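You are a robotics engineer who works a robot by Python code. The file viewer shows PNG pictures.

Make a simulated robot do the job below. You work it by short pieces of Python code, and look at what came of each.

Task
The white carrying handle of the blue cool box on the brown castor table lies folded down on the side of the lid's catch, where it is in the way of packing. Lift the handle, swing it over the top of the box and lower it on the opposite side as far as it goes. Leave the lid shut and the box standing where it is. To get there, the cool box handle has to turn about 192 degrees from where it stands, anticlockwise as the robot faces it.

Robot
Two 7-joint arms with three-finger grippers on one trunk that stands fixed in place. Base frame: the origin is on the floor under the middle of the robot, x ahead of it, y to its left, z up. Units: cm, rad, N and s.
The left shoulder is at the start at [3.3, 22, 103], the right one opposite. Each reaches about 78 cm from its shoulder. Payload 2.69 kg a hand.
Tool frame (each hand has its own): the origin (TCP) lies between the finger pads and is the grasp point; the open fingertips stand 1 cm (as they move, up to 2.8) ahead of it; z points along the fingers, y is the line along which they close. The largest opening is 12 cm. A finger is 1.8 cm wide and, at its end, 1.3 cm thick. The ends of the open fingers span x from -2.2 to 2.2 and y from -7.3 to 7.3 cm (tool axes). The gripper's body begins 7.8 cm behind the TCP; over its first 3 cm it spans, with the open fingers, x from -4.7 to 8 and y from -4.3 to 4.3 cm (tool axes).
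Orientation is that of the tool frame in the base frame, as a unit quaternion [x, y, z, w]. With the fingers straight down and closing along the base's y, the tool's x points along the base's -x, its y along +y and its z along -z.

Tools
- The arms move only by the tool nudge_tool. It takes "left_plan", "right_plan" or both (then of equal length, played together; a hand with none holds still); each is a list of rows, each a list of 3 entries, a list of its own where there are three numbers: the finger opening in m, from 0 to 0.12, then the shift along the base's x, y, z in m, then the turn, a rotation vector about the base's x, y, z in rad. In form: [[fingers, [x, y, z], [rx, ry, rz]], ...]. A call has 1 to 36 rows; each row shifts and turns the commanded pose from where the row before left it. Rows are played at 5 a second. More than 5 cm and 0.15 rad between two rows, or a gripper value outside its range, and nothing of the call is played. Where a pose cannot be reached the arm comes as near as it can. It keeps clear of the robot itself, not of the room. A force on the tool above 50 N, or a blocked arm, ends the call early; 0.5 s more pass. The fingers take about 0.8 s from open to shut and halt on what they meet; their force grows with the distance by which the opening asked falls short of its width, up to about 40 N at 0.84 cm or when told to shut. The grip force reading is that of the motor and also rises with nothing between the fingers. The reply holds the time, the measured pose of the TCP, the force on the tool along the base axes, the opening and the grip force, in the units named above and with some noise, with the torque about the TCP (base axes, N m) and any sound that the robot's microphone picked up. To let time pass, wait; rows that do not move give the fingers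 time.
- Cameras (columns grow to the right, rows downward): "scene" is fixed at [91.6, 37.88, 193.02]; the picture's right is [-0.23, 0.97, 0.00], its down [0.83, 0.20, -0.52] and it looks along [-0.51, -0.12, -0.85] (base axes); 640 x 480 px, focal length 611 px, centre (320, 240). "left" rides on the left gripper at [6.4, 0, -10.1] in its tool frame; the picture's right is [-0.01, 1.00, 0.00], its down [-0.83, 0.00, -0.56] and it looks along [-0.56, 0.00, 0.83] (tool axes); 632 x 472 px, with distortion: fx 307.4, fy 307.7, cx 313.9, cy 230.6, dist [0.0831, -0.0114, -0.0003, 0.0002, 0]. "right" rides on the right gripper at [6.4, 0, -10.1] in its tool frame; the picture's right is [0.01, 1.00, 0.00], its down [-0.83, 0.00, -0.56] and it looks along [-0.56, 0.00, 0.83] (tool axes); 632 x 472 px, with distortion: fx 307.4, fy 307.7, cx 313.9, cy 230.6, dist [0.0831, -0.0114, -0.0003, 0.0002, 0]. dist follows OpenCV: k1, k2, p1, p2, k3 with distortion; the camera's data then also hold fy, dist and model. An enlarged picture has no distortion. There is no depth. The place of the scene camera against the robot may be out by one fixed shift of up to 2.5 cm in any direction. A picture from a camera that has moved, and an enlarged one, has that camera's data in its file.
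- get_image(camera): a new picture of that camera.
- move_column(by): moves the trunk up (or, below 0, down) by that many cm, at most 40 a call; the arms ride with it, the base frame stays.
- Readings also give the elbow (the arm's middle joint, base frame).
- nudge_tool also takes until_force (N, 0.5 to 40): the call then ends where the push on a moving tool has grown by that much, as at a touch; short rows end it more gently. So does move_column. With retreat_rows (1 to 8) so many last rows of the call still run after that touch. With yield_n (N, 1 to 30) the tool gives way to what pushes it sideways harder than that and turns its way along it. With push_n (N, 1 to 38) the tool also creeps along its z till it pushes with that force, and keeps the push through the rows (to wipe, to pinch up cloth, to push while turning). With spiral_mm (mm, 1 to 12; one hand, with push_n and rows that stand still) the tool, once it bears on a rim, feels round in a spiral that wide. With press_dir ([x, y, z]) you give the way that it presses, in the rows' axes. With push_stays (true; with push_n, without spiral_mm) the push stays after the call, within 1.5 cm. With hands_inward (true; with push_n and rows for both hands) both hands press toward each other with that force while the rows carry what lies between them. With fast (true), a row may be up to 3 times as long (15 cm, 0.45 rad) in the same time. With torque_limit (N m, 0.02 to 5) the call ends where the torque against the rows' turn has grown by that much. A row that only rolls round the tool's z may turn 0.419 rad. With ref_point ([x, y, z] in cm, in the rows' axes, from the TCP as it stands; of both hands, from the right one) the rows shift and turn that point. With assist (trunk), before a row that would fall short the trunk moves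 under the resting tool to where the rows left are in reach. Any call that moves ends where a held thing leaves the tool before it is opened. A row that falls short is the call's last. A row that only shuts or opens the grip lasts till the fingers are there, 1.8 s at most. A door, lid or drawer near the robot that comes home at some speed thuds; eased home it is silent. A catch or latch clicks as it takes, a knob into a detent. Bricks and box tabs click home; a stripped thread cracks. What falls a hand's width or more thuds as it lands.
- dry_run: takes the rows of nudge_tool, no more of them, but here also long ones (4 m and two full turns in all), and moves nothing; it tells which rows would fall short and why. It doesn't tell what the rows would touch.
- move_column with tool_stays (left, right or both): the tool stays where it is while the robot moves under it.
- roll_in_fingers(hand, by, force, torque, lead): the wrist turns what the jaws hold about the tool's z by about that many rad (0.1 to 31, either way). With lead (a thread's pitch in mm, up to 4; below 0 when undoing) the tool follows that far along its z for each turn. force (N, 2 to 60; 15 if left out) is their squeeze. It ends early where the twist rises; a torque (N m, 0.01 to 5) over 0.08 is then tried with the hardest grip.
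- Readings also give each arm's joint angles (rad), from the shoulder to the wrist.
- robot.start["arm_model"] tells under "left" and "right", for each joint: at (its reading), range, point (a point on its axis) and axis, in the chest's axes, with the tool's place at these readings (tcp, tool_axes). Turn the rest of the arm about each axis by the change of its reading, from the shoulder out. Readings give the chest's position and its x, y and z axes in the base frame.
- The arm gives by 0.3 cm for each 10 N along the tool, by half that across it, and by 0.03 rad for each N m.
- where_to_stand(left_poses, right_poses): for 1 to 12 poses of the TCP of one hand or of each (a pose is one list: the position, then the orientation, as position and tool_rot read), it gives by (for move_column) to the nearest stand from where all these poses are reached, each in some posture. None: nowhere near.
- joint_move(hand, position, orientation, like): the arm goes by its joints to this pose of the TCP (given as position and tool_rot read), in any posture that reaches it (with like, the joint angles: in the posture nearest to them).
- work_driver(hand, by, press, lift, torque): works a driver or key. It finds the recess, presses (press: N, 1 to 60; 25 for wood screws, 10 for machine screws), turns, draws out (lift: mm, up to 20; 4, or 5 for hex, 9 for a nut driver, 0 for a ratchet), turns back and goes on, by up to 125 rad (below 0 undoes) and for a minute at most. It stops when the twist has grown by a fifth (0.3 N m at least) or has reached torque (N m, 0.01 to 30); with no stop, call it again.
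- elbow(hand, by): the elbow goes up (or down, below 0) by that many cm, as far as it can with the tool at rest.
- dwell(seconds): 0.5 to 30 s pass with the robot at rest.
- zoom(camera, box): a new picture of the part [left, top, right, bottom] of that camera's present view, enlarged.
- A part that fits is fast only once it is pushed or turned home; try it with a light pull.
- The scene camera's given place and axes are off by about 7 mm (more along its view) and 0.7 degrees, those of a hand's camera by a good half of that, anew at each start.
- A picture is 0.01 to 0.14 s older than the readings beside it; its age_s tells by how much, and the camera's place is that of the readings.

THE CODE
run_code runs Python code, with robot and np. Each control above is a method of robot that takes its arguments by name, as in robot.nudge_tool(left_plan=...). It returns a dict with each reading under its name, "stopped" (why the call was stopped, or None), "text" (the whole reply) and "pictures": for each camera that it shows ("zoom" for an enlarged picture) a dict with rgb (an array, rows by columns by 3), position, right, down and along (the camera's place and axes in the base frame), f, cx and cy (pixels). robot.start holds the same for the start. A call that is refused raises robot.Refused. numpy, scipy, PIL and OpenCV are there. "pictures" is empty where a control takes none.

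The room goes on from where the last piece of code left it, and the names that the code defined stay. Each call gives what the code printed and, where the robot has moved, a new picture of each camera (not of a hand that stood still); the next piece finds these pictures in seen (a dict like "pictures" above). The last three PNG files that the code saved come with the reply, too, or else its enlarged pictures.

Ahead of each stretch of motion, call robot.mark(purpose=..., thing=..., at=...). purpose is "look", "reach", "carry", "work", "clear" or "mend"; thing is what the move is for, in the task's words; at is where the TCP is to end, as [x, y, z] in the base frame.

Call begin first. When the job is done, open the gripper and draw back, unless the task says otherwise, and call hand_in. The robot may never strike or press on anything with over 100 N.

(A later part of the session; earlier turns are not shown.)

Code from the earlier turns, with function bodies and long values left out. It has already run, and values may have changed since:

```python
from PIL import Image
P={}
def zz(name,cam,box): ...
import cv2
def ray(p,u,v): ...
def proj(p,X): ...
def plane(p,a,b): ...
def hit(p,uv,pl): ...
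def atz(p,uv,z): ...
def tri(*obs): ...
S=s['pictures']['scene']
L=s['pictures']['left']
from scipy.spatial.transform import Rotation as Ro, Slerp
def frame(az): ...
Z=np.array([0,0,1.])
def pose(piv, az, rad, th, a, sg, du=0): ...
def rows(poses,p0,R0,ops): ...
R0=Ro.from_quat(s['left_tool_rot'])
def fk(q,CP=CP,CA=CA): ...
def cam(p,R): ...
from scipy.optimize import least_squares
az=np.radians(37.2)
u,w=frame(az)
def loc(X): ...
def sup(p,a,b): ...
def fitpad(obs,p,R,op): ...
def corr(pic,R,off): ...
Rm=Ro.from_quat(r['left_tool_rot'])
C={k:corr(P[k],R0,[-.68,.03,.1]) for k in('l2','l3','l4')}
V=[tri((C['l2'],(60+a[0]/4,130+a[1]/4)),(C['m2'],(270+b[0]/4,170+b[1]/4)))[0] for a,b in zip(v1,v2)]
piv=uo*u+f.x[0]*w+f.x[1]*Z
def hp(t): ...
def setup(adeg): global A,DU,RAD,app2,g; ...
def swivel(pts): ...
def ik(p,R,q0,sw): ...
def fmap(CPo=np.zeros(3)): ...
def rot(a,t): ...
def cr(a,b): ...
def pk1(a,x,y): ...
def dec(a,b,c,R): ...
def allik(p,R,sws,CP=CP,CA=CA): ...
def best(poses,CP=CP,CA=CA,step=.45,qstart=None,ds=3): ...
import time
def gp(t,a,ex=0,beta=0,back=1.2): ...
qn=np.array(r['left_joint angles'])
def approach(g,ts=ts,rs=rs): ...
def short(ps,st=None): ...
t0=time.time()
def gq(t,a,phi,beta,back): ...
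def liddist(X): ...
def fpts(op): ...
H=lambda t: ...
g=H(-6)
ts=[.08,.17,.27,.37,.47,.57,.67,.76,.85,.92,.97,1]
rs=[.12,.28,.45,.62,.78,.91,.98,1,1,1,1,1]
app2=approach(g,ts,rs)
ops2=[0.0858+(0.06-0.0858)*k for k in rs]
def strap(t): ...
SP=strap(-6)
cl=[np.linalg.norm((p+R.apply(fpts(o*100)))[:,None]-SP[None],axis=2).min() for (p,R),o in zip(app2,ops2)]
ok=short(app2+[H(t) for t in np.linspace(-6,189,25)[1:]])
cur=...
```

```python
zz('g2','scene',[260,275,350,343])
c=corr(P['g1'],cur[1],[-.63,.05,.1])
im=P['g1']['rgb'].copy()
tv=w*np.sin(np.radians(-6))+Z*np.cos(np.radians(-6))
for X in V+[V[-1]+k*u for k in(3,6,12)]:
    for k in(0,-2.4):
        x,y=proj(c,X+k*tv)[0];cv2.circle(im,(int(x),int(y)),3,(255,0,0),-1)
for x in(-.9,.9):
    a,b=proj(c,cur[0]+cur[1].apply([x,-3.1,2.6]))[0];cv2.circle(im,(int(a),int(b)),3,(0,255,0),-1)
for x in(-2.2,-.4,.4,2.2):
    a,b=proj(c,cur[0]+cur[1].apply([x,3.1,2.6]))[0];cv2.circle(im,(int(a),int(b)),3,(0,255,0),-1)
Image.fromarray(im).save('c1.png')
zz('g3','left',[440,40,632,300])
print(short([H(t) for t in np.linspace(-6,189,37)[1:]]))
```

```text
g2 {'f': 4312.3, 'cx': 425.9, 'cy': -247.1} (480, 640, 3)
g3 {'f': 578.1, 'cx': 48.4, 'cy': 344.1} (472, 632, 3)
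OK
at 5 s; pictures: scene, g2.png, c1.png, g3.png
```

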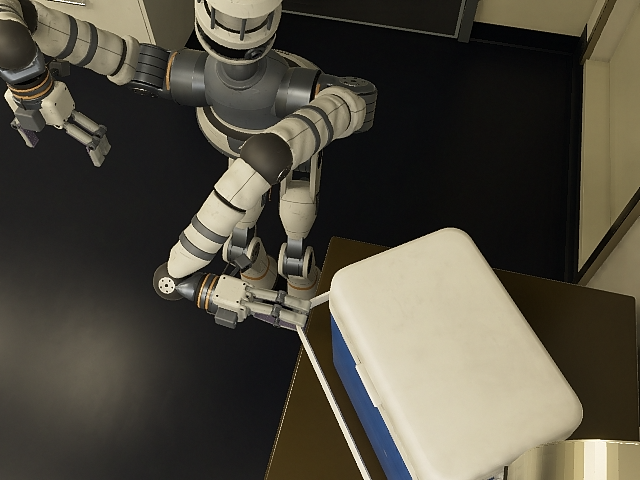

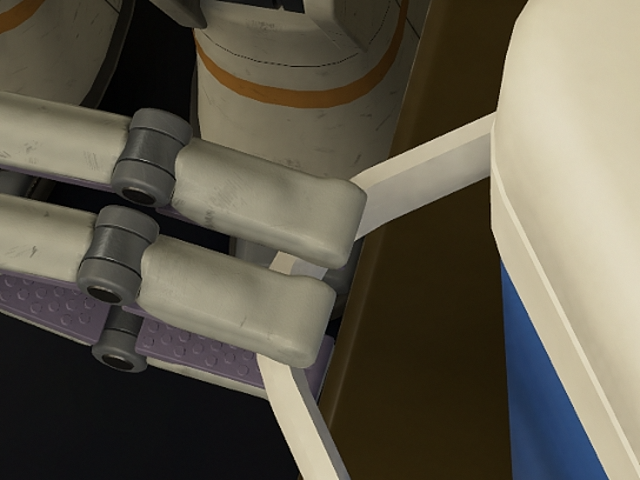

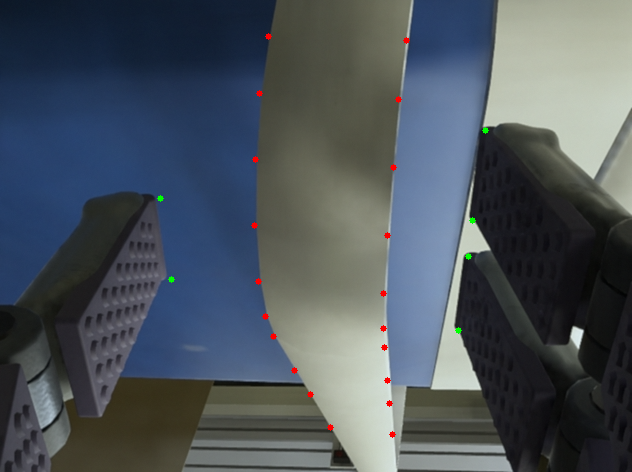

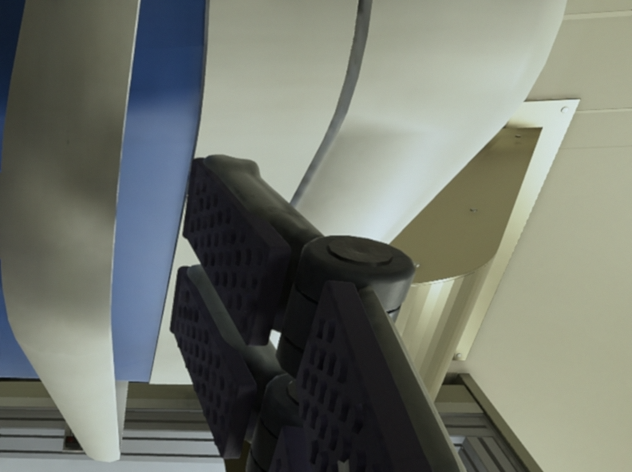

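```python
c3=corr(P['g3'],cur[1],[-.63,.05,.1])
for X in(65,70,75,80,85):
    pl=(np.array([1.,0,0]),X)
    print(X,'scene',[hit(P['s2'],uv,pl)[1:].round(0).tolist() for uv in((220,435),(290,380),(400,352),(520,352),(639,358))])
    print('   hand',[hit(c3,uv,pl)[1:].round(0).tolist() for uv in((415,280),(470,275),(492,255),(540,128),(505,127))])
for uv in((415,280),(470,275),(540,128),(578,99),(466,358),(525,100)):print(ray(c3,*uv))
print('far end of handle',[ (piv+40*u+18.6*(-w*np.cos(t)+Z*np.sin(t))).round(0).tolist() for t in np.radians([0,30,60,90,120])])
```

```text
65 scene [[62.0, 92.0], [62.0, 104.0], [64.0, 111.0], [68.0, 115.0], [71.0, 117.0]]
   hand [[49.0, 118.0], [50.0, 122.0], [53.0, 125.0], [81.0, 143.0], [82.0, 140.0]]
70 scene [[58.0, 111.0], [58.0, 121.0], [59.0, 127.0], [62.0, 129.0], [65.0, 131.0]]
   hand [[58.0, 123.0], [59.0, 128.0], [62.0, 131.0], [97.0, 153.0], [98.0, 149.0]]
75 scene [[53.0, 130.0], [53.0, 137.0], [54.0, 142.0], [57.0, 144.0], [59.0, 146.0]]
   hand [[66.0, 127.0], [67.0, 133.0], [71.0, 137.0], [113.0, 163.0], [114.0, 158.0]]
80 scene [[48.0, 149.0], [48.0, 154.0], [49.0, 157.0], [51.0, 159.0], [53.0, 160.0]]
   hand [[75.0, 132.0], [76.0, 138.0], [81.0, 143.0], [128.0, 173.0], [130.0, 168.0]]
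85 scene [[44.0, 168.0], [44.0, 171.0], [44.0, 173.0], [45.0, 174.0], [46.0, 174.0]]
   hand [[83.0, 137.0], [85.0, 144.0], [90.0, 149.0], [144.0, 183.0], [146.0, 177.0]]
(array([43.125, 12.196, 98.576]), array([0.46 , 0.784, 0.417]))
(array([43.125, 12.196, 98.576]), array([0.441, 0.762, 0.475]))
(array([43.125, 12.196, 98.576]), array([0.258, 0.814, 0.521]))
(array([43.125, 12.196, 98.576]), array([0.223, 0.808, 0.546]))
(array([43.125, 12.196, 98.576]), array([0.537, 0.698, 0.473]))
(array([43.125, 12.196, 98.576]), array([0.228, 0.834, 0.502]))
far end of handle [[80.0, 45.0, 99.0], [79.0, 47.0, 108.0], [75.0, 53.0, 115.0], [69.0, 60.0, 117.0], [63.0, 68.0, 115.0]]
at 5 s; pictures: none, as the robot has not moved
```

```python
tp=(tv,tv@piv+1.2)
print('far arm',[loc(hit(C['m4'],uv,tp)) for uv in((513,378),(560,305),(619,218))])
# scene camera shift from the handle
obs=[(P['s1'],(226,141),'u',0),(P['s1'],(140,181),'u',0),(P['s3'],(82,0),'w',-18.64),(P['s3'],(295,479),'w',-18.64)]
for dz in(-1.5,0,1.5):
    def sh(p,d): c=dict(p);c['position']=p['position']+np.array([d[0],d[1],dz]);return c
    f=least_squares(lambda d:[loc(hit(sh(p,d),uv,tp))['uw'.index(k)]-val for p,uv,k,val in obs],[0,0]);d=f.x
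    print(dz,d,f.fun)
    print('  catch',[loc(atz(sh(P['s3'],d),uv,104.5)) for uv in((265,22),(342,187))],'lid far/left',[loc(atz(sh(S,d),uv,z)) for uv,z in(((500,468),104),((520,310),108))])
    o1,d1=ray(c3,492,255)
    print('  fixture',[(X.round(1).tolist(),e,loc(X).round(1).tolist()) for X,e in (tri((sh(P['s2'],d),a),(c3,b)) for a,b in(((290,380),(415,280)),((400,352),(470,275)),((520,352),(492,255))))])
zz('g4','left',[490,130,580,260])
zz('g5','scene',[490,425,640,480])
```

```text
far arm [array([ 34.248, -18.463,  -0.734]), array([ 35.413, -15.79 ,  -0.453]), array([ 37.446, -12.376,  -0.094])]
-1.5 [-1.839 -1.181] [-0.03   0.03   0.057 -0.057]
  catch [array([ 15.43, -13.57,   5.65]), array([ 22.101, -13.699,   5.65 ])] lid far/left [array([36.391, -1.763,  5.15 ]), array([18.557, 11.943,  9.15 ])]
  fixture [([68.8, 55.8, 121.8], [0.11, 0.11], [37.2, -3.4, 22.9]), ([69.1, 57.6, 126.9], [0.3, 0.3], [38.5, -2.1, 28.1]), ([68.9, 60.4, 129.7], [0.11, 0.11], [40.0, 0.2, 30.9])]
0 [-1.175 -0.932] [-0.03   0.03   0.058 -0.058]
  catch [array([ 15.646, -13.467,   5.65 ]), array([ 22.432, -13.599,   5.65 ])] lid far/left [array([36.969, -1.46 ,  5.15 ]), array([18.81 , 12.516,  9.15 ])]
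  fixture [([69.2, 56.3, 122.1], [0.1, 0.1], [37.8, -3.2, 23.2]), ([69.4, 58.2, 127.3], [0.32, 0.32], [39.1, -1.8, 28.5]), ([69.3, 61.0, 130.2], [0.13, 0.13], [40.7, 0.5, 31.3])]
1.5 [-0.512 -0.683] [-0.031  0.031  0.059 -0.059]
  catch [array([ 15.862, -13.365,   5.65 ]), array([ 22.763, -13.499,   5.65 ])] lid far/left [array([37.546, -1.157,  5.15 ]), array([19.063, 13.09 ,  9.15 ])]
  fixture [([69.5, 56.9, 122.4], [0.08, 0.08], [38.4, -2.9, 23.5]), ([69.7, 58.8, 127.7], [0.34, 0.34], [39.7, -1.6, 28.9]), ([69.6, 61.7, 130.6], [0.16, 0.16], [41.3, 0.8, 31.8])]
g4 {'f': 1152.6, 'cx': -477.9, 'cy': 364.8} (472, 632, 3)
g5 {'f': 2606.5, 'cx': -725.3, 'cy': -544.0} (480, 640, 3)
at 5 s; pictures: g4.png, g5.png
```

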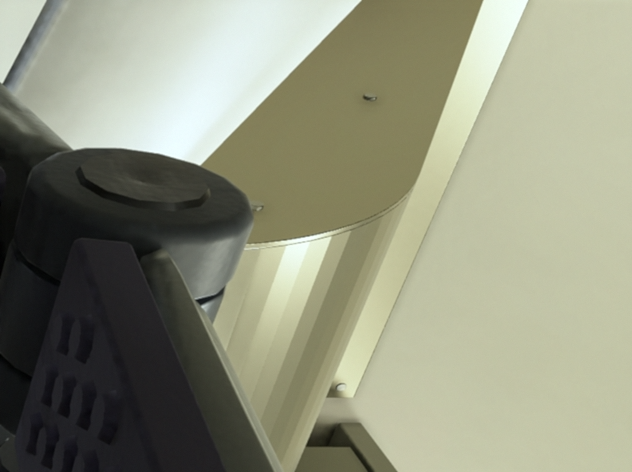

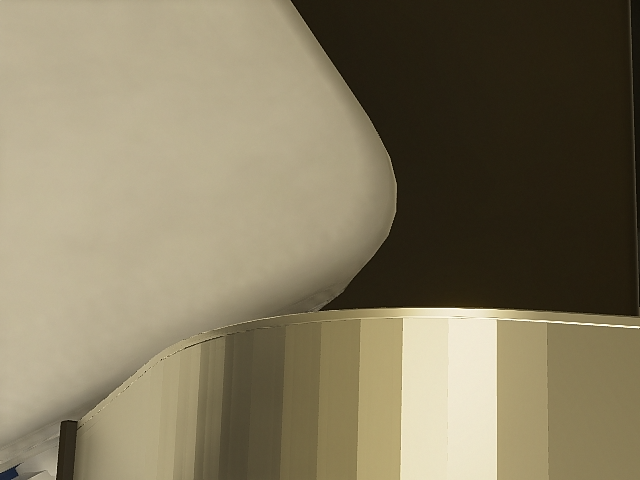

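```python
zz('g6','scene',[460,420,560,480])
dz=0;d=[-1.175,-.932]
for uv in((556,406),(576,406),(578,414),(639,355)):
    X=hit(sh(P['s5'],d),uv,(np.array([1.,0,0]),69.2));print(X,loc(X))
print('rim',[loc(atz(sh(P['s5'],d),uv,103.75)) for uv in((440,479),(550,425))])
print('far arm',[loc(atz(sh(P['s5'],d),uv,100.1)) for uv in((503,461),(510,476),(535,468))])
```

```text
g6 {'f': 3909.8, 'cx': -896.0, 'cy': -1056.0} (480, 640, 3)
[ 69.2    55.889 112.036] [37.535 -3.552 13.186]
[ 69.2    56.251 112.456] [37.754 -3.264 13.606]
[ 69.2    56.468 111.8  ] [37.885 -3.091 12.95 ]
[ 69.2    56.238 117.854] [37.746 -3.275 19.004]
rim [array([37.309, -4.437,  4.9  ]), array([37.318, -1.099,  4.9  ])]
far arm [array([37.366, -1.528,  1.25 ]), array([37.771, -1.562,  1.25 ]), array([37.868, -0.833,  1.25 ])]
at 5 s; pictures: g6.png
```

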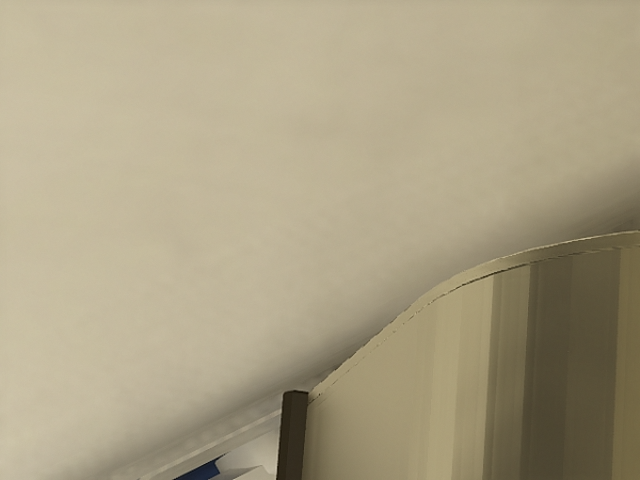

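```python
def show(r): print({k:r[k] for k in r if k.startswith('left') or k in('stopped','clock','chest position') or 'sound' in k})
OP=0.019
robot.mark(purpose='work',thing='white carrying handle of the cool box',at=H(186)[0].tolist())
r=robot.nudge_tool(left_plan=[[OP,[0,0,0],[0,0,0]]]);show(r)
if 2.0<r['left_opening']<2.7 and np.linalg.norm(r['left_contact_force'])<12 and not r['stopped']:
    th=[-4.5,-1.5,2.5,7,12,17,22,27,32,37,42,47,51,54,55]
    ps=[H(t) for t in th]
    r=robot.nudge_tool(left_plan=rows(ps,*cur,OP));print(r['text']);cur=ps[-1]
```

```text
{'stopped': None, 'clock': 6.5, 'left_position': [49.48, 21.82, 97.4], 'left_tool_rot': [0.032, 0.739, 0.673, -0.003], 'left_contact_force': [2.4, 2.6, 7.9], 'left_mean force': [1.03, 0.67, 4.05], 'left_ft_torque': [0.19, -0.55, 0.09], 'left_opening': 2.51, 'left_gripper_force': 22.7, 'left_joint angles': [2.37, -0.3, 0.386, 1.119, -1.4, -1.946, 0.698], 'left_elbow': [29.05, 12.42, 113.17], "left joints allow a turn about the tool's z of": [3.665, -1.92], 'chest position': [1.5, 0.0, 103.64]}
clock: 10.0
left_position: [44.45, 28.15, 114.41]
left_tool_rot: [-0.171, 0.911, 0.289, 0.24]
left_contact_force: [3.1, -2.8, 3.8]
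left_ft_torque: [0.09, -0.24, 0.35]
left_opening: 2.55
left_gripper_force: 23.1
left_joint angles: [2.964, 0.471, 0.977, 1.555, -1.429, -1.845, 1.056]
left_elbow: [17.95, 33.04, 126.29]
right_position: [34.51, -22.1, 113.47]
right_tool_rot: [0.001, 1.0, 0.0, 0.0]
right_contact_force: [-0.1, 0.2, -0.1]
right_ft_torque: [0.01, -0.01, 0.0]
right_opening: 12.01
right_gripper_force: 0.1
right_joint angles: [2.958, 0.668, 1.169, 1.484, -0.785, -1.948, 0.799]
right_elbow: [16.36, -38.42, 123.98]
left joints allow a turn about the tool's z of: [4.014, -1.92]
trunk travel left (down, up): [-39.5, 4.3]
chest position: [1.48, -0.02, 103.7]
chest axes: [[0.9487, 0.0002, -0.3161], [0.0, 1.0, 0.0005], [0.3161, -0.0005, 0.9487]]
at 10 s; pictures: scene, left
```

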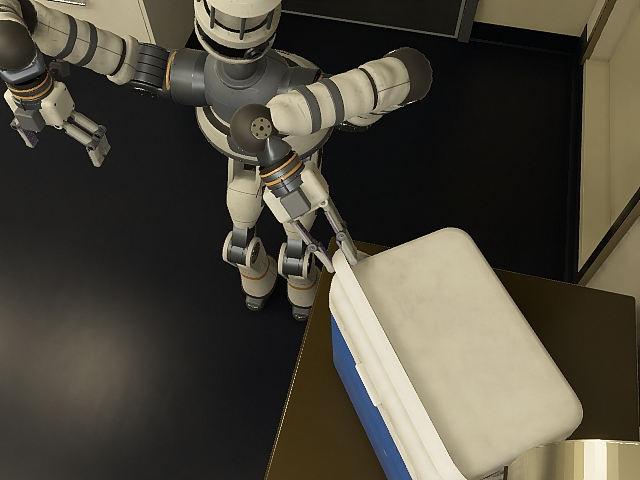

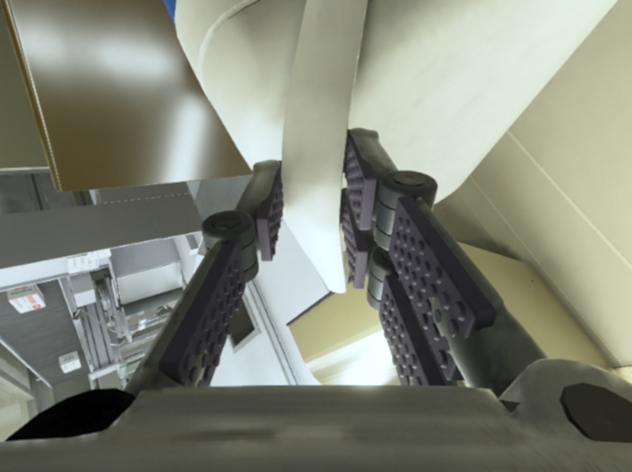

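```python
def comp(r,t):
    th=np.radians(t);rr=-w*np.cos(th)+Z*np.sin(th);tv=w*np.sin(th)+Z*np.cos(th)
    F=np.array(r.get('left_mean force',r['left_contact_force']));T=np.array(r['left_ft_torque']);e=np.array(r['left_position'])-H(t)[0]
    print('F u,r,t',np.array([F@u,F@rr,F@tv]),'T',np.array([T@u,T@rr,T@tv]),'err',np.array([e@u,e@rr,e@tv]),(Ro.from_quat(r['left_tool_rot'])*H(t)[1].inv()).as_rotvec())
comp(r,55)
def H2(t,off): p,R=H(t);return p+off,R
off=np.array([0,0,0.1])
ok=short([H2(t,off) for t in np.linspace(55,189,36)[1:]]);print(ok)
if ok=='OK':
    ps=[H2(t,off) for t in np.linspace(55,88,8)[1:]]
    r=robot.nudge_tool(left_plan=rows(ps,*cur,OP),until_force=6);print(r['text']);cur=ps[-1];comp(r,88)
```

```text
F u,r,t [ 0.776  5.467 -1.183] T [-0.073  0.428 -0.   ] err [-0.084  0.068 -0.094] [ 0.007 -0.01   0.008]
OK
clock: 11.8
left_position: [43.45, 29.76, 115.6]
left_tool_rot: [-0.194, 0.914, 0.239, 0.264]
left_contact_force: [1.8, -0.2, 0.7]
left_ft_torque: [0.01, -0.33, 0.34]
left_opening: 2.55
left_gripper_force: 23.0
left_joint angles: [2.962, 0.604, 1.098, 1.604, -1.478, -1.887, 1.091]
left_elbow: [16.36, 36.25, 124.56]
right_position: [34.47, -22.04, 113.52]
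right_tool_rot: [0.001, 1.0, 0.0, 0.001]
right_contact_force: [-0.4, -0.6, 1.3]
right_ft_torque: [-0.06, 0.0, 0.01]
right_opening: 12.01
right_gripper_force: 0.1
right_joint angles: [2.96, 0.667, 1.169, 1.482, -0.785, -1.95, 0.799]
right_elbow: [16.36, -38.42, 123.98]
left joints allow a turn about the tool's z of: [4.014, -1.92]
trunk travel left (down, up): [-39.4, 4.3]
chest position: [1.37, -0.03, 103.78]
chest axes: [[0.9484, 0.0, -0.317], [0.0, 1.0, -0.0001], [0.317, 0.0001, 0.9484]]
stopped in row 2 (left hand): the force on the tool changed by as much as was asked; the commanded pose now lies on the row's line, as far along as the tool got
F u,r,t [ 1.313  0.743 -1.222] T [-0.192  0.349 -0.257] err [ 0.092 -1.759 -8.474] [0.367 0.269 0.015]
at 12 s; pictures: scene, left
```

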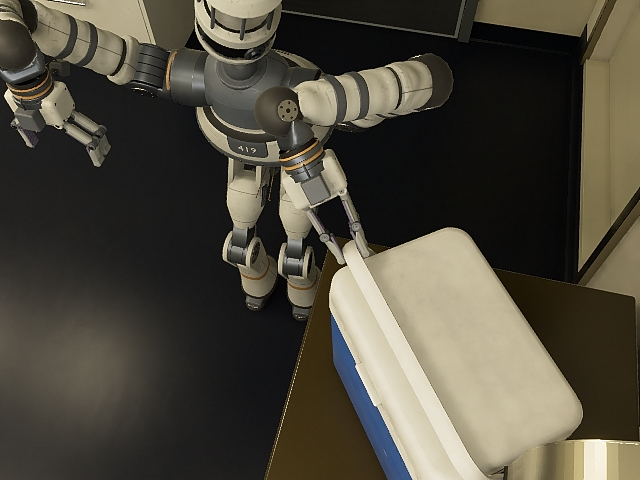

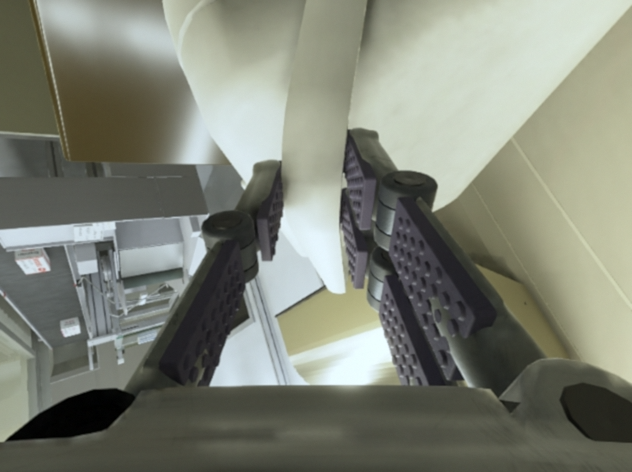

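```python
def sync(r,a,b):
    p=np.array(r['left_position']);d=b[0]-a[0];k=float(np.clip((p-a[0])@d/(d@d),0,1))
    return (a[0]+k*d,Slerp([0,1],Ro.concatenate([a[1],b[1]]))(k)),k
cur,k=sync(r,ps[0],ps[1]);t0=55+33/7*(1+k);print(t0);comp(r,t0)
ps=[H2(t,off) for t in np.linspace(t0,90,7)[1:]]
r=robot.nudge_tool(left_plan=rows(ps,*cur,OP),until_force=13);print(r['text']);prev=cur;cur=ps[-1];comp(r,90)
zz('h1','scene',[440,390,560,480])
```

```text
61.33663440356609
F u,r,t [ 1.313  1.213 -0.759] T [-0.192  0.427 -0.073] err [0.092 0.111 0.049] [-0.001 -0.015  0.013]
clock: 16.2
left_position: [37.83, 36.87, 117.75]
left_tool_rot: [-0.25, 0.9, 0.026, 0.357]
left_contact_force: [1.8, -2.6, 2.9]
left_ft_torque: [0.67, -0.05, -0.89]
left_opening: 2.74
left_gripper_force: 28.3
left_joint angles: [2.981, 1.122, 1.45, 1.824, -1.532, -1.892, 1.126]
left_elbow: [10.55, 46.83, 115.91]
right_position: [34.44, -22.19, 113.77]
right_tool_rot: [0.001, 1.0, 0.001, 0.0]
right_contact_force: [0.1, -0.1, 0.2]
right_ft_torque: [0.02, -0.01, 0.0]
right_opening: 12.01
right_gripper_force: 0.0
right_joint angles: [2.965, 0.667, 1.171, 1.478, -0.784, -1.953, 0.799]
right_elbow: [16.15, -37.85, 123.82]
left joints allow a turn about the tool's z of: [4.014, -1.745]
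trunk travel left (down, up): [-39.4, 4.3]
chest position: [1.49, -0.09, 103.51]
chest axes: [[0.9473, 0.0002, -0.3203], [0.0, 1.0, 0.0005], [0.3203, -0.0005, 0.9473]]
F u,r,t [-0.138  2.9   -3.159] T [ 0.503 -0.89  -0.445] err [-0.085  0.094 -0.002] [ 0.02  -0.006 -0.031]
h1 {'f': 3258.2, 'cx': -640.0, 'cy': -800.0} (480, 640, 3)
at 16 s; pictures: scene, left, h1.png
```

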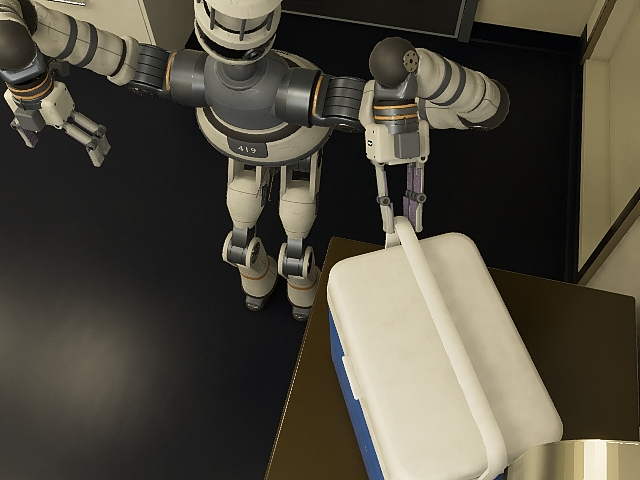

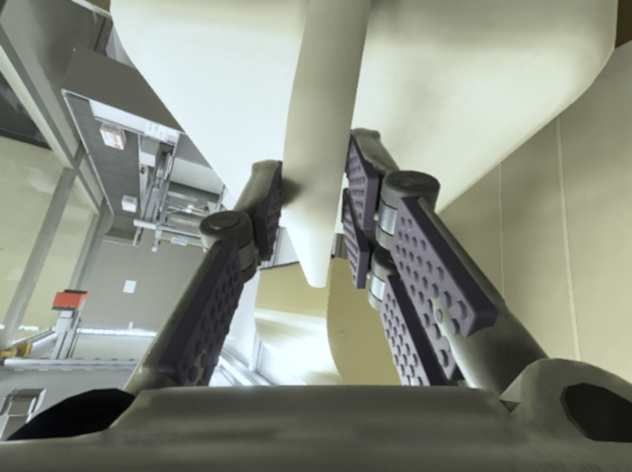

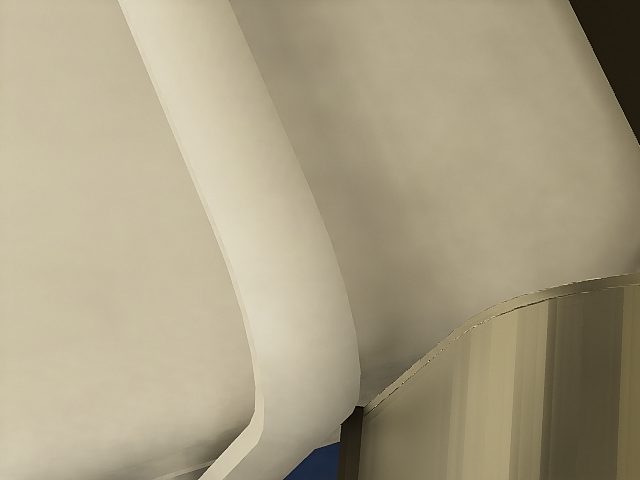

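```python
zz('h2','scene',[310,200,600,480])
zz('h3','left',[270,220,370,330])
zz('h4','scene',[360,190,460,270])
```

```text
h2 {'f': 1047.3, 'cx': 91.4, 'cy': 68.6} (480, 640, 3)
h3 {'f': 1331.4, 'cx': 289.6, 'cy': 45.7} (472, 632, 3)
h4 {'f': 3665.4, 'cx': -220.0, 'cy': 300.0} (480, 640, 3)
at 16 s; pictures: h2.png, h3.png, h4.png
```

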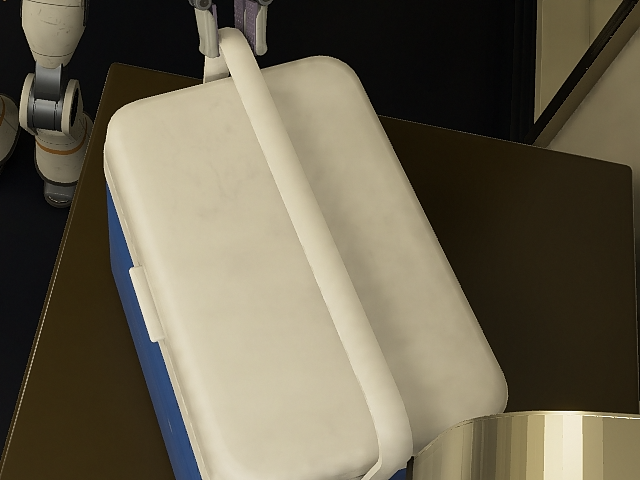

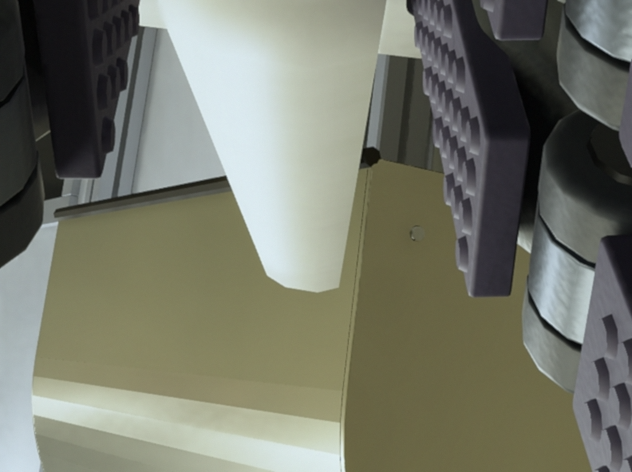

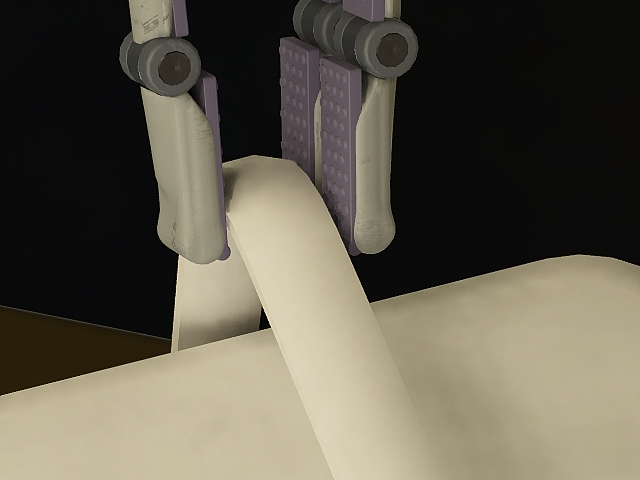

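```python
from scipy.ndimage import map_coordinates
from scipy.spatial import cKDTree
dz=0;dS=[-1.175,-.932];SC=sh(S,dS)
def outline(rgb):
    gimg=rgb[...,0].astype(np.float32)
    big=cv2.resize(gimg,None,fx=4,fy=4,interpolation=cv2.INTER_LINEAR)
    m=(big>110).astype(np.uint8)
    cs,_=cv2.findContours(m,cv2.RETR_LIST,cv2.CHAIN_APPROX_NONE)
    p=(np.concatenate([c[:,0] for c in cs if len(c)>200])+.5)/4-.5
    return p[(p[:,0]>300)&(p[:,1]>205)&(p[:,1]<477)&(p[:,0]<620)]
def backp(p,z):
    D=SC['along']+np.outer((p[:,0]-320)/SC['f'],SC['right'])+np.outer((p[:,1]-240)/SC['f'],SC['down'])
    return SC['position']+D*((z-SC['position'][2])/D[:,2])[:,None]
o0=outline(S['rgb']);X0=backp(o0,107.8);l0=np.array([loc(x) for x in X0])
top=X0[((l0[:,0]>-1)&(l0[:,0]<6)&(np.abs(l0[:,1])<14)&(l0[:,1]>-9))|((l0[:,1]>10)&(l0[:,1]<15)&(l0[:,0]>0)&(l0[:,0]<36))][::8]
X1=backp(o0,100.6);l1=np.array([loc(x) for x in X1])
side=X1[(l1[:,1]>-14.6)&(l1[:,1]<-12)&(l1[:,0]>6)&(l1[:,0]<30)&((l1[:,0]<13)|(l1[:,0]>23))][::8]
REF=np.r_[top,side];CTR=piv+19.1*u
def boxpose(rgb,x0=(0,0,0),draw=None):
    o=outline(rgb);T=cKDTree(o)
    def mv(x): return (Ro.from_rotvec([0,0,np.radians(x[2])]).apply(REF-piv)+piv+x[0]*u+x[1]*w)
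    x=np.array(x0,float)
    for sc in(8,3,1,.5):
        x=least_squares(lambda x:T.query(proj(SC,mv(x)))[0],x,loss='cauchy',f_scale=sc,diff_step=None,x_scale=1).x
    e=T.query(proj(SC,mv(x)))[0]
    c=Ro.from_rotvec([0,0,np.radians(x[2])]).apply(CTR-piv)+piv+x[0]*u+x[1]*w-CTR
    print('near pivot shift u,w and yaw',x,'centre shift u,w',round(c@u,2),round(c@w,2),'inliers',round((e<.7).mean(),2))
    if draw:
        im=cv2.resize(rgb,None,fx=2,fy=2)
        for a,b in proj(SC,mv(x)):cv2.circle(im,(int(2*a+.5),int(2*b+.5)),1,(255,0,0),-1)
        Image.fromarray(im[380:,580:]).save(draw)
    return x
bx=boxpose(seen['scene']['rgb'],(0,1,-7),'c1.png')
ch=corr(P['h3'],cur[1],[-.63,.05,.1])
X,e=tri((ch,(372,157)),(sh(P['s5'],dS),(566,408)));print('rod end',X,e,loc(X));ROD=X
def hgeom(bx,t):
    u2,w2=frame(az+np.radians(bx[2]));p2=piv+bx[0]*u+bx[1]*w;return p2,u2,w2
p2,u2,w2=hgeom(bx,0)
gpnt=np.array(r['left_position'])+1.4*Ro.from_quat(r['left_tool_rot']).as_matrix()[:,2]
for nm,X in(('grip',gpnt),('rod',ROD)):
    q=np.array([(X-p2)@u2,(X-p2)@w2,X[2]-p2[2]]);print(nm,q,'angle',np.degrees(np.arctan2(q[2],-q[1])),'rho',np.hypot(q[1],q[2]))
# table height from box's foot
print('table',tri((corr(L,R0,[-.68,0,.1]),(313,347)),(corr(P['m'],Rm,[-.58,0,.1]),(247,392))))
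pl=plane(corr(P['l1'],R0,[-.68,0,.1]),(290,147),(425,50));print('foot',loc(hit(C['m3'],(177,0),pl)),loc(hit(C['m3'],(110,145),pl)))
```

```text
near pivot shift u,w and yaw [-0.107  0.744 -7.919] centre shift u,w -0.29 -1.89 inliers 0.92
rod end [ 69.269  56.089 112.483] [0.08, 0.08] [37.71  -3.435 13.633]
grip [ 2.133 -0.471 17.858] angle 88.48892238222545 rho 17.864525706014078
rod [38.032  1.071 13.633] angle 94.49329815889514 rho 13.67519756561259
table (array([93.768, 21.542, 75.81 ]), [0.04, 0.04])
foot [  1.174   5.916 -23.009] [  1.071  -8.995 -22.265]
at 16 s; pictures: c1.png
```

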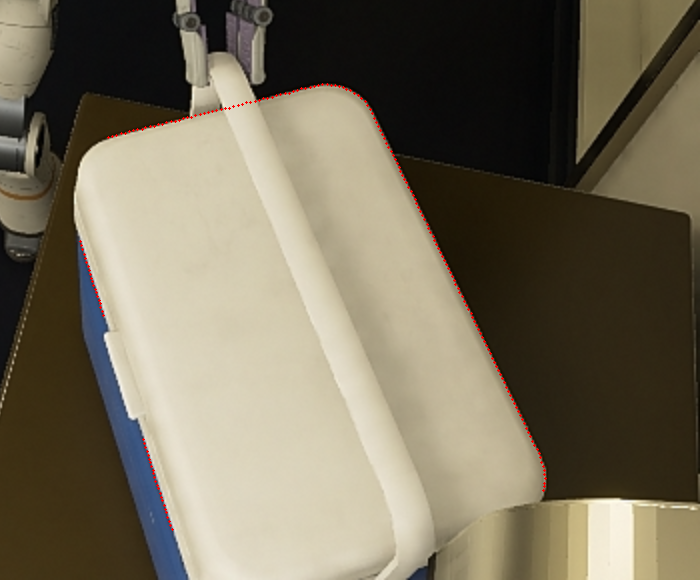

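```python
OP=0.012
off0=off.copy();off=off0-1.4*u
ps=[H2(90,off0+(off-off0)*k) for k in(.15,.4,.7,.9,1,1)]
ok=short(ps+[H2(t,off) for t in np.linspace(90,189,21)[1:]]);print(ok)
if ok=='OK':
    robot.mark(purpose='mend',thing='cool box handle caught on the wall fixture',at=ps[-1][0].tolist())
    r=robot.nudge_tool(left_plan=rows(ps,*cur,OP));show(r);cur=ps[-1];comp(r,90)
    im=robot.get_image(camera='scene')['pictures']['scene']['rgb'];bx=boxpose(im,bx+[-1.3,0,1],'c1.png')
    zz('h1','scene',[440,390,560,480])
```

```text
OK
{'stopped': None, 'clock': 17.4, 'left_position': [36.75, 36.39, 117.62], 'left_tool_rot': [-0.262, 0.897, 0.025, 0.355], 'left_contact_force': [4.7, 5.4, 1.0], 'left_ft_torque': [0.57, -0.22, -0.29], 'left_opening': 2.49, 'left_gripper_force': 31.7, 'left_joint angles': [2.908, 1.126, 1.571, 1.855, -1.541, -1.958, 1.183], 'left_elbow': [11.38, 47.22, 115.99], "left joints allow a turn about the tool's z of": [4.189, -1.745], 'chest position': [1.5, 0.15, 103.68]}
F u,r,t [7.009 1.    1.46 ] T [ 0.321 -0.29  -0.52 ] err [-1.236 -0.036  0.268] [ 0.009 -0.005 -0.008]
near pivot shift u,w and yaw [-1.263 -0.452 -5.185] centre shift u,w -1.34 -2.18 inliers 0.91
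h1 {'f': 3258.2, 'cx': -640.0, 'cy': -800.0} (480, 640, 3)
at 17 s; pictures: scene, left, c1.png, h1.png
```

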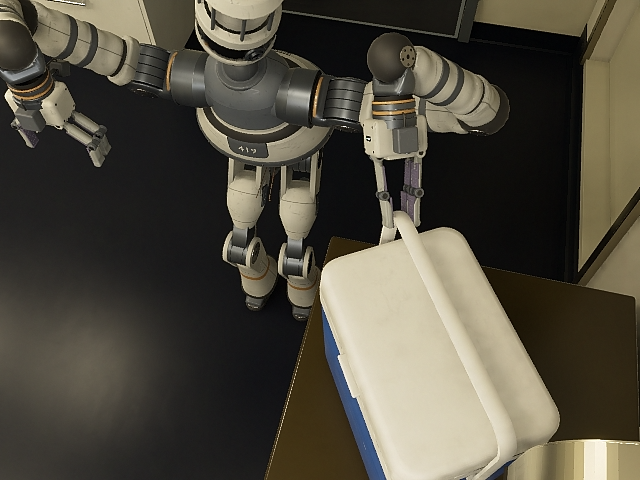

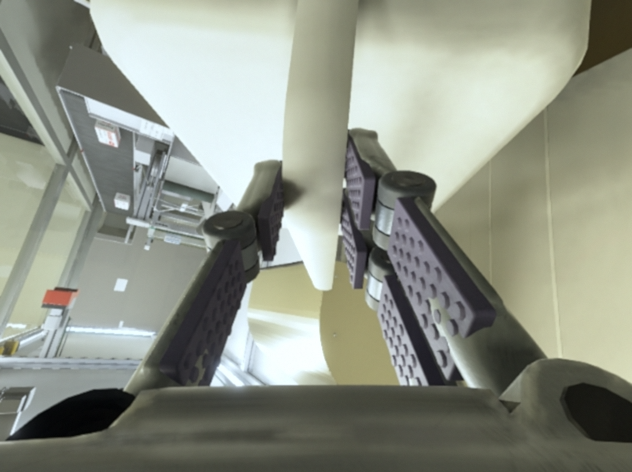

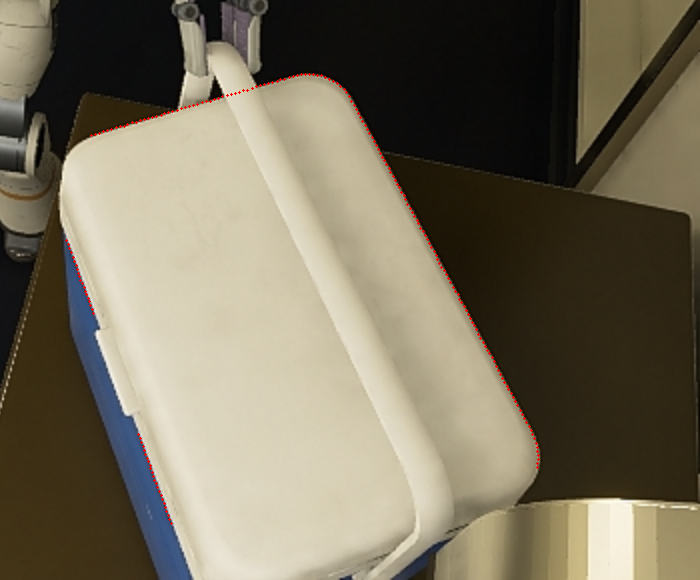

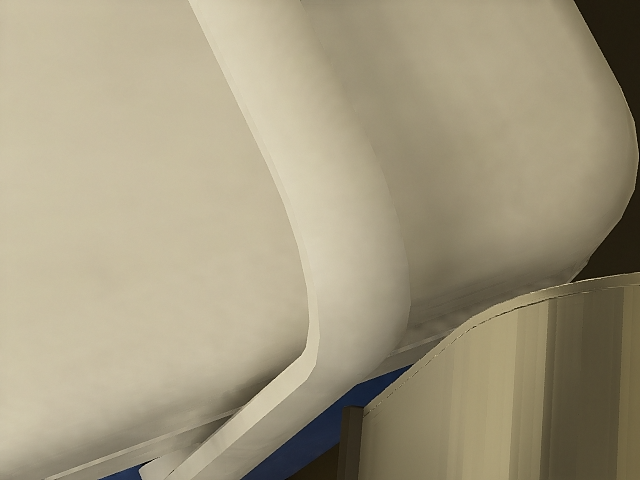

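```python
zz('h4','scene',[360,190,460,270])
zz('h5','scene',[300,300,460,480])
im=P['h5']['rgb'].copy();p2,u2,w2=hgeom(bx,0)
foot=[(x,-12.4) for x in np.arange(5,34,2)]+[(5-3.7*np.sin(a),-8.7-3.7*np.cos(a)) for a in np.linspace(0,1.5,5)]
for a,b in foot:
    x,y=proj(sh(P['h5'],dS),p2+a*u2+b*w2-22.8*Z)[0];cv2.circle(im,(int(x),int(y)),1,(255,0,0),-1)
im0=np.array(Image.fromarray(S['rgb']).crop((260,300,500,480)).resize((640,480),Image.BICUBIC))
for a,b in foot:
    x,y=proj(sh(P['h5'],dS),piv+a*u+b*w-22.8*Z)[0];cv2.circle(im0,(int(x),int(y)),1,(255,0,0),-1)
Image.fromarray(np.hstack([im0[:,120:440],im[:,120:440]])).resize((1280,960)).save('c1.png')
zz('h6','left',[190,70,440,290])
def H3(t,du,dw,yaw,dz=0.1):
    p,R=H(t);gp_=p+1.4*R.as_matrix()[:,2];Y=Ro.from_rotvec([0,0,np.radians(yaw)])
    return gp_+Y.apply(p-gp_)+du*u+dw*w+dz*Z,Y*R
def sched(t,Y=4): return H3(t,np.interp(t,[103,126],[-1.4,0]),0,np.interp(t,[90,106,130,160],[0,Y,Y,0]))
for Y in(0,3,5):print(Y,short([sched(t,Y) for t in np.linspace(90,189,34)[1:]]))
```

```text
h4 {'f': 3665.4, 'cx': -220.0, 'cy': 300.0} (480, 640, 3)
h5 {'f': 1629.1, 'cx': 160.0, 'cy': -160.0} (480, 640, 3)
h6 {'f': 671.5, 'cx': 313.7, 'cy': 343.1} (472, 632, 3)
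0 OK
3 OK
5 OK
at 17 s; pictures: scene, h5.png, c1.png, h6.png
```

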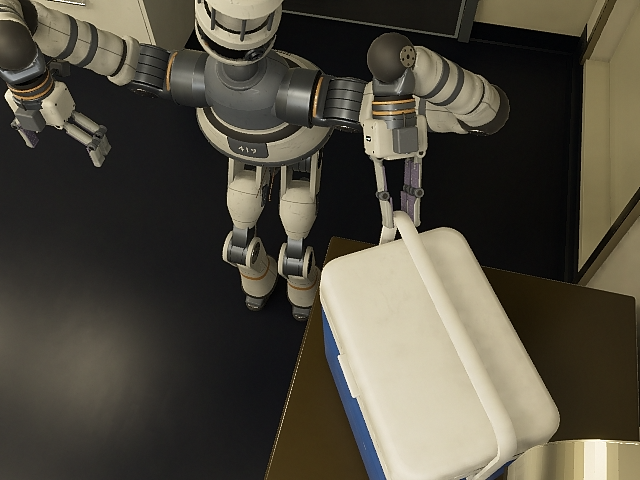

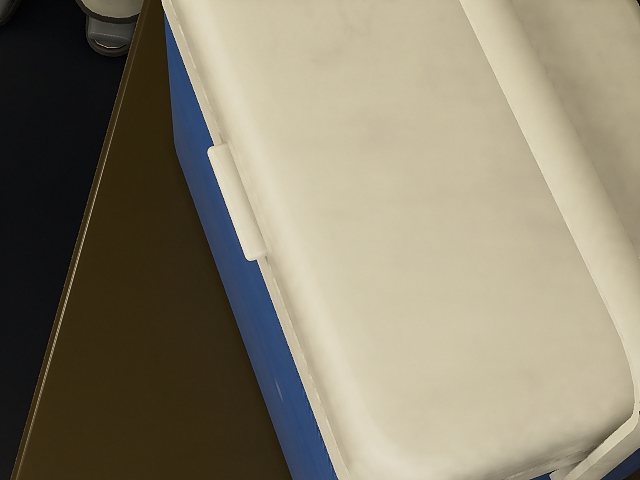

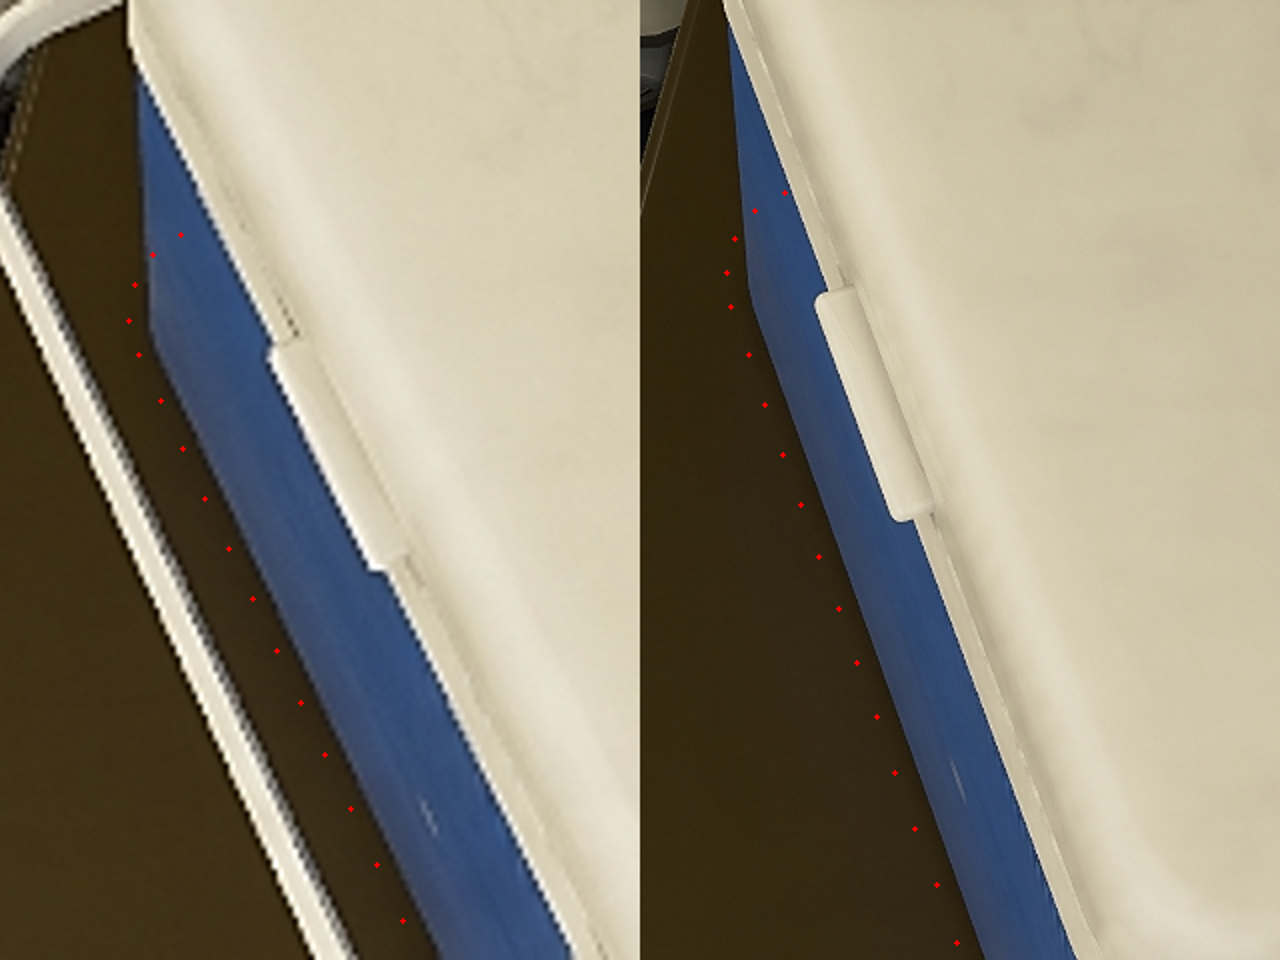

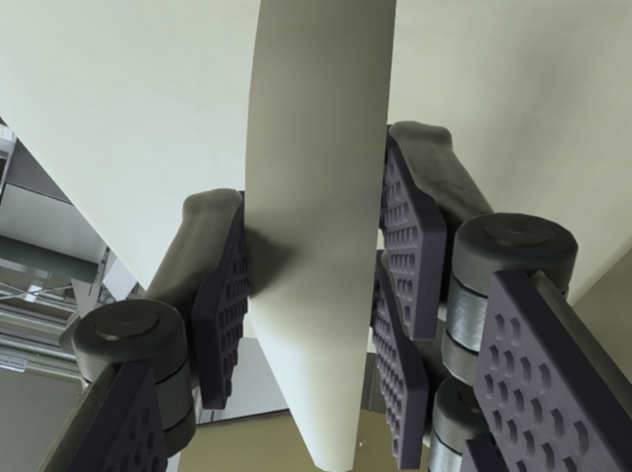

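```python
th=[91,93,95.5,98,100.5,103,106,109,112,115,118,121,123.5,125.3,126]
ps=[sched(t,3.5) for t in th]
robot.mark(purpose='mend',thing='cool box, back to its place as the handle swings past the fixture',at=ps[-1][0].tolist())
r=robot.nudge_tool(left_plan=rows(ps,*cur,OP));show(r);cur=ps[-1];comp(r,126)
im=robot.get_image(camera='scene')['pictures']['scene']['rgb'];bx=boxpose(im,bx+[1.2,0,3],'c1.png')
zz('h4','scene',[410,190,510,270])
```

```text
{'stopped': None, 'clock': 20.9, 'left_position': [31.04, 45.63, 113.88], 'left_tool_rot': [-0.362, 0.793, -0.231, 0.432], 'left_contact_force': [-2.8, -3.1, -8.9], 'left_ft_torque': [0.49, 0.92, -0.59], 'left_opening': 2.49, 'left_gripper_force': 38.4, 'left_joint angles': [2.639, 1.772, 1.948, 2.026, -1.426, -1.628, 1.157], 'left_elbow': [0.24, 51.38, 101.49], "left joints allow a turn about the tool's z of": [4.189, -1.745], 'chest position': [1.46, 0.05, 103.57]}
F u,r,t [-4.105 -7.657  4.603] T [ 0.947 -0.221  0.7  ] err [-0.197  0.024  0.079] [0.01  0.027 0.04 ]
near pivot shift u,w and yaw [-1.269 -0.367 -4.742] centre shift u,w -1.33 -1.95 inliers 0.95
h4 {'f': 3665.4, 'cx': -520.0, 'cy': 300.0} (480, 640, 3)
at 21 s; pictures: scene, left, c1.png, h4.png
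```

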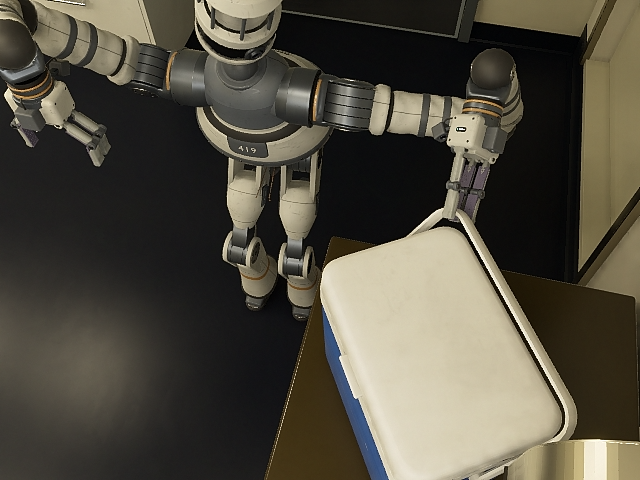

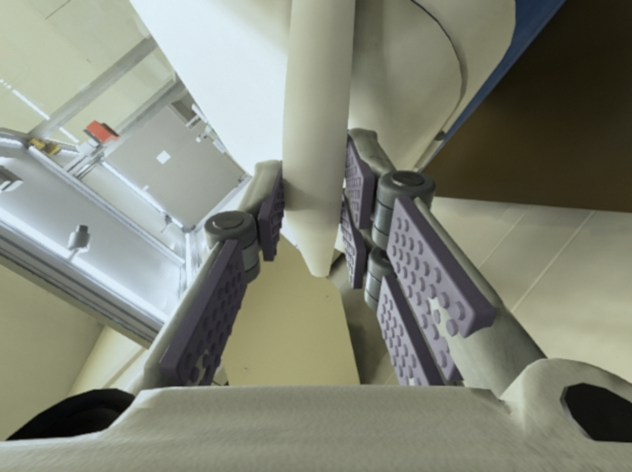

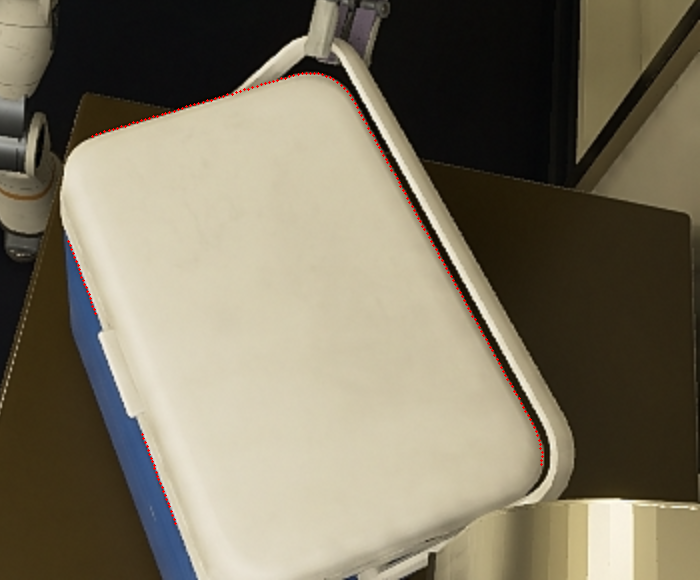

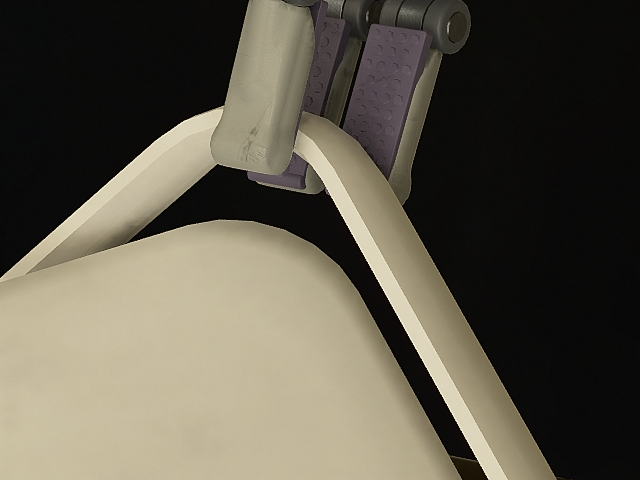

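```python
def HB(t,b,phi=61,back=1.55):
    p,R=gq(t,50,phi,11,back);Y=Ro.from_rotvec([0,0,np.radians(b[2])])
    return Y.apply(p-piv)+piv+b[0]*u+b[1]*w,Y*R
def state(r,b):
    p2,u2,w2=hgeom(b,0);X=np.array(r['left_position'])+1.55*Ro.from_quat(r['left_tool_rot']).as_matrix()[:,2]
    q=np.array([(X-p2)@u2,(X-p2)@w2,X[2]-p2[2]]);t=np.arctan2(q[2],-q[1])%(2*np.pi)
    rr=-w2*np.cos(t)+Z*np.sin(t);tv=w2*np.sin(t)+Z*np.cos(t);B=np.array([u2,rr,tv])
    print('angle',round(np.degrees(t),1),'u',round(q[0],2),'rho',round(np.hypot(q[1],q[2]),2),'F',B@r.get('left_mean force',r['left_contact_force']),'T',B@r['left_ft_torque']);return np.degrees(t)
t1=state(r,bx)
p2,u2,w2=hgeom(bx,0)
def swing(pz,dt):
    Y=Ro.from_rotvec(-u2*np.radians(dt));return Y.apply(pz[0]-p2)+p2,Y*pz[1]
dts=[1,3,6,9.5,13.5,18,22.5,27,31.5,36,40.5,44.5,48,51,53,54]
ps=[]
for dt in dts:
    k=min(dt/25,1);a=swing(cur,dt);b=HB(t1+dt,bx)
    ps.append(((1-k)*a[0]+k*b[0],Slerp([0,1],Ro.concatenate([a[1],b[1]]))(k)))
Yi=Ro.from_rotvec([0,0,-np.radians(bx[2])])
cl=[liddist(Yi.apply(p+R.apply(fpts(2.5))-p2)+piv).min() for p,R in ps];print(np.array(cl))
ok=short(ps+[HB(t,bx) for t in(184,187,190)]);print(ok)
if ok=='OK' and min(cl)>.5:
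    robot.mark(purpose='work',thing='white carrying handle of the cool box',at=HB(186,bx)[0].tolist())
    r=robot.nudge_tool(left_plan=rows(ps,*cur,OP));show(r);cur=ps[-1]
    im=robot.get_image(camera='scene')['pictures']['scene']['rgb'];bx0=bx;bx=boxpose(im,bx);t2=state(r,bx)
```

```text
angle 127.9 u 2.3 rho 18.03 F [-4.026 -7.706  4.591] T [ 0.907 -0.15   0.768]
[1.134 0.999 0.95  1.017 1.179 1.659 1.782 2.187 2.624 3.16  3.325 3.343
 3.305 3.232 3.164 3.124]
OK
{'stopped': None, 'clock': 24.6, 'left_position': [27.16, 52.08, 97.99], 'left_tool_rot': [0.383, -0.492, 0.639, -0.45], 'left_contact_force': [-0.2, 4.3, 1.8], 'left_ft_torque': [-0.6, -0.01, -0.25], 'left_opening': 2.49, 'left_gripper_force': 39.5, 'left_joint angles': [2.641, 2.557, 1.243, 1.88, -0.489, -0.92, 0.244], 'left_elbow': [-13.06, 40.56, 86.8], "left joints allow a turn about the tool's z of": [3.142, -4.014], 'chest position': [1.38, -0.02, 103.69]}
near pivot shift u,w and yaw [-1.162 -0.041 -5.35 ] centre shift u,w -1.25 -1.82 inliers 1.0
angle 181.6 u 2.13 rho 17.93 F [ 2.099  3.705 -1.907] T [-0.515  0.315  0.241]
at 25 s; pictures: scene, left
```

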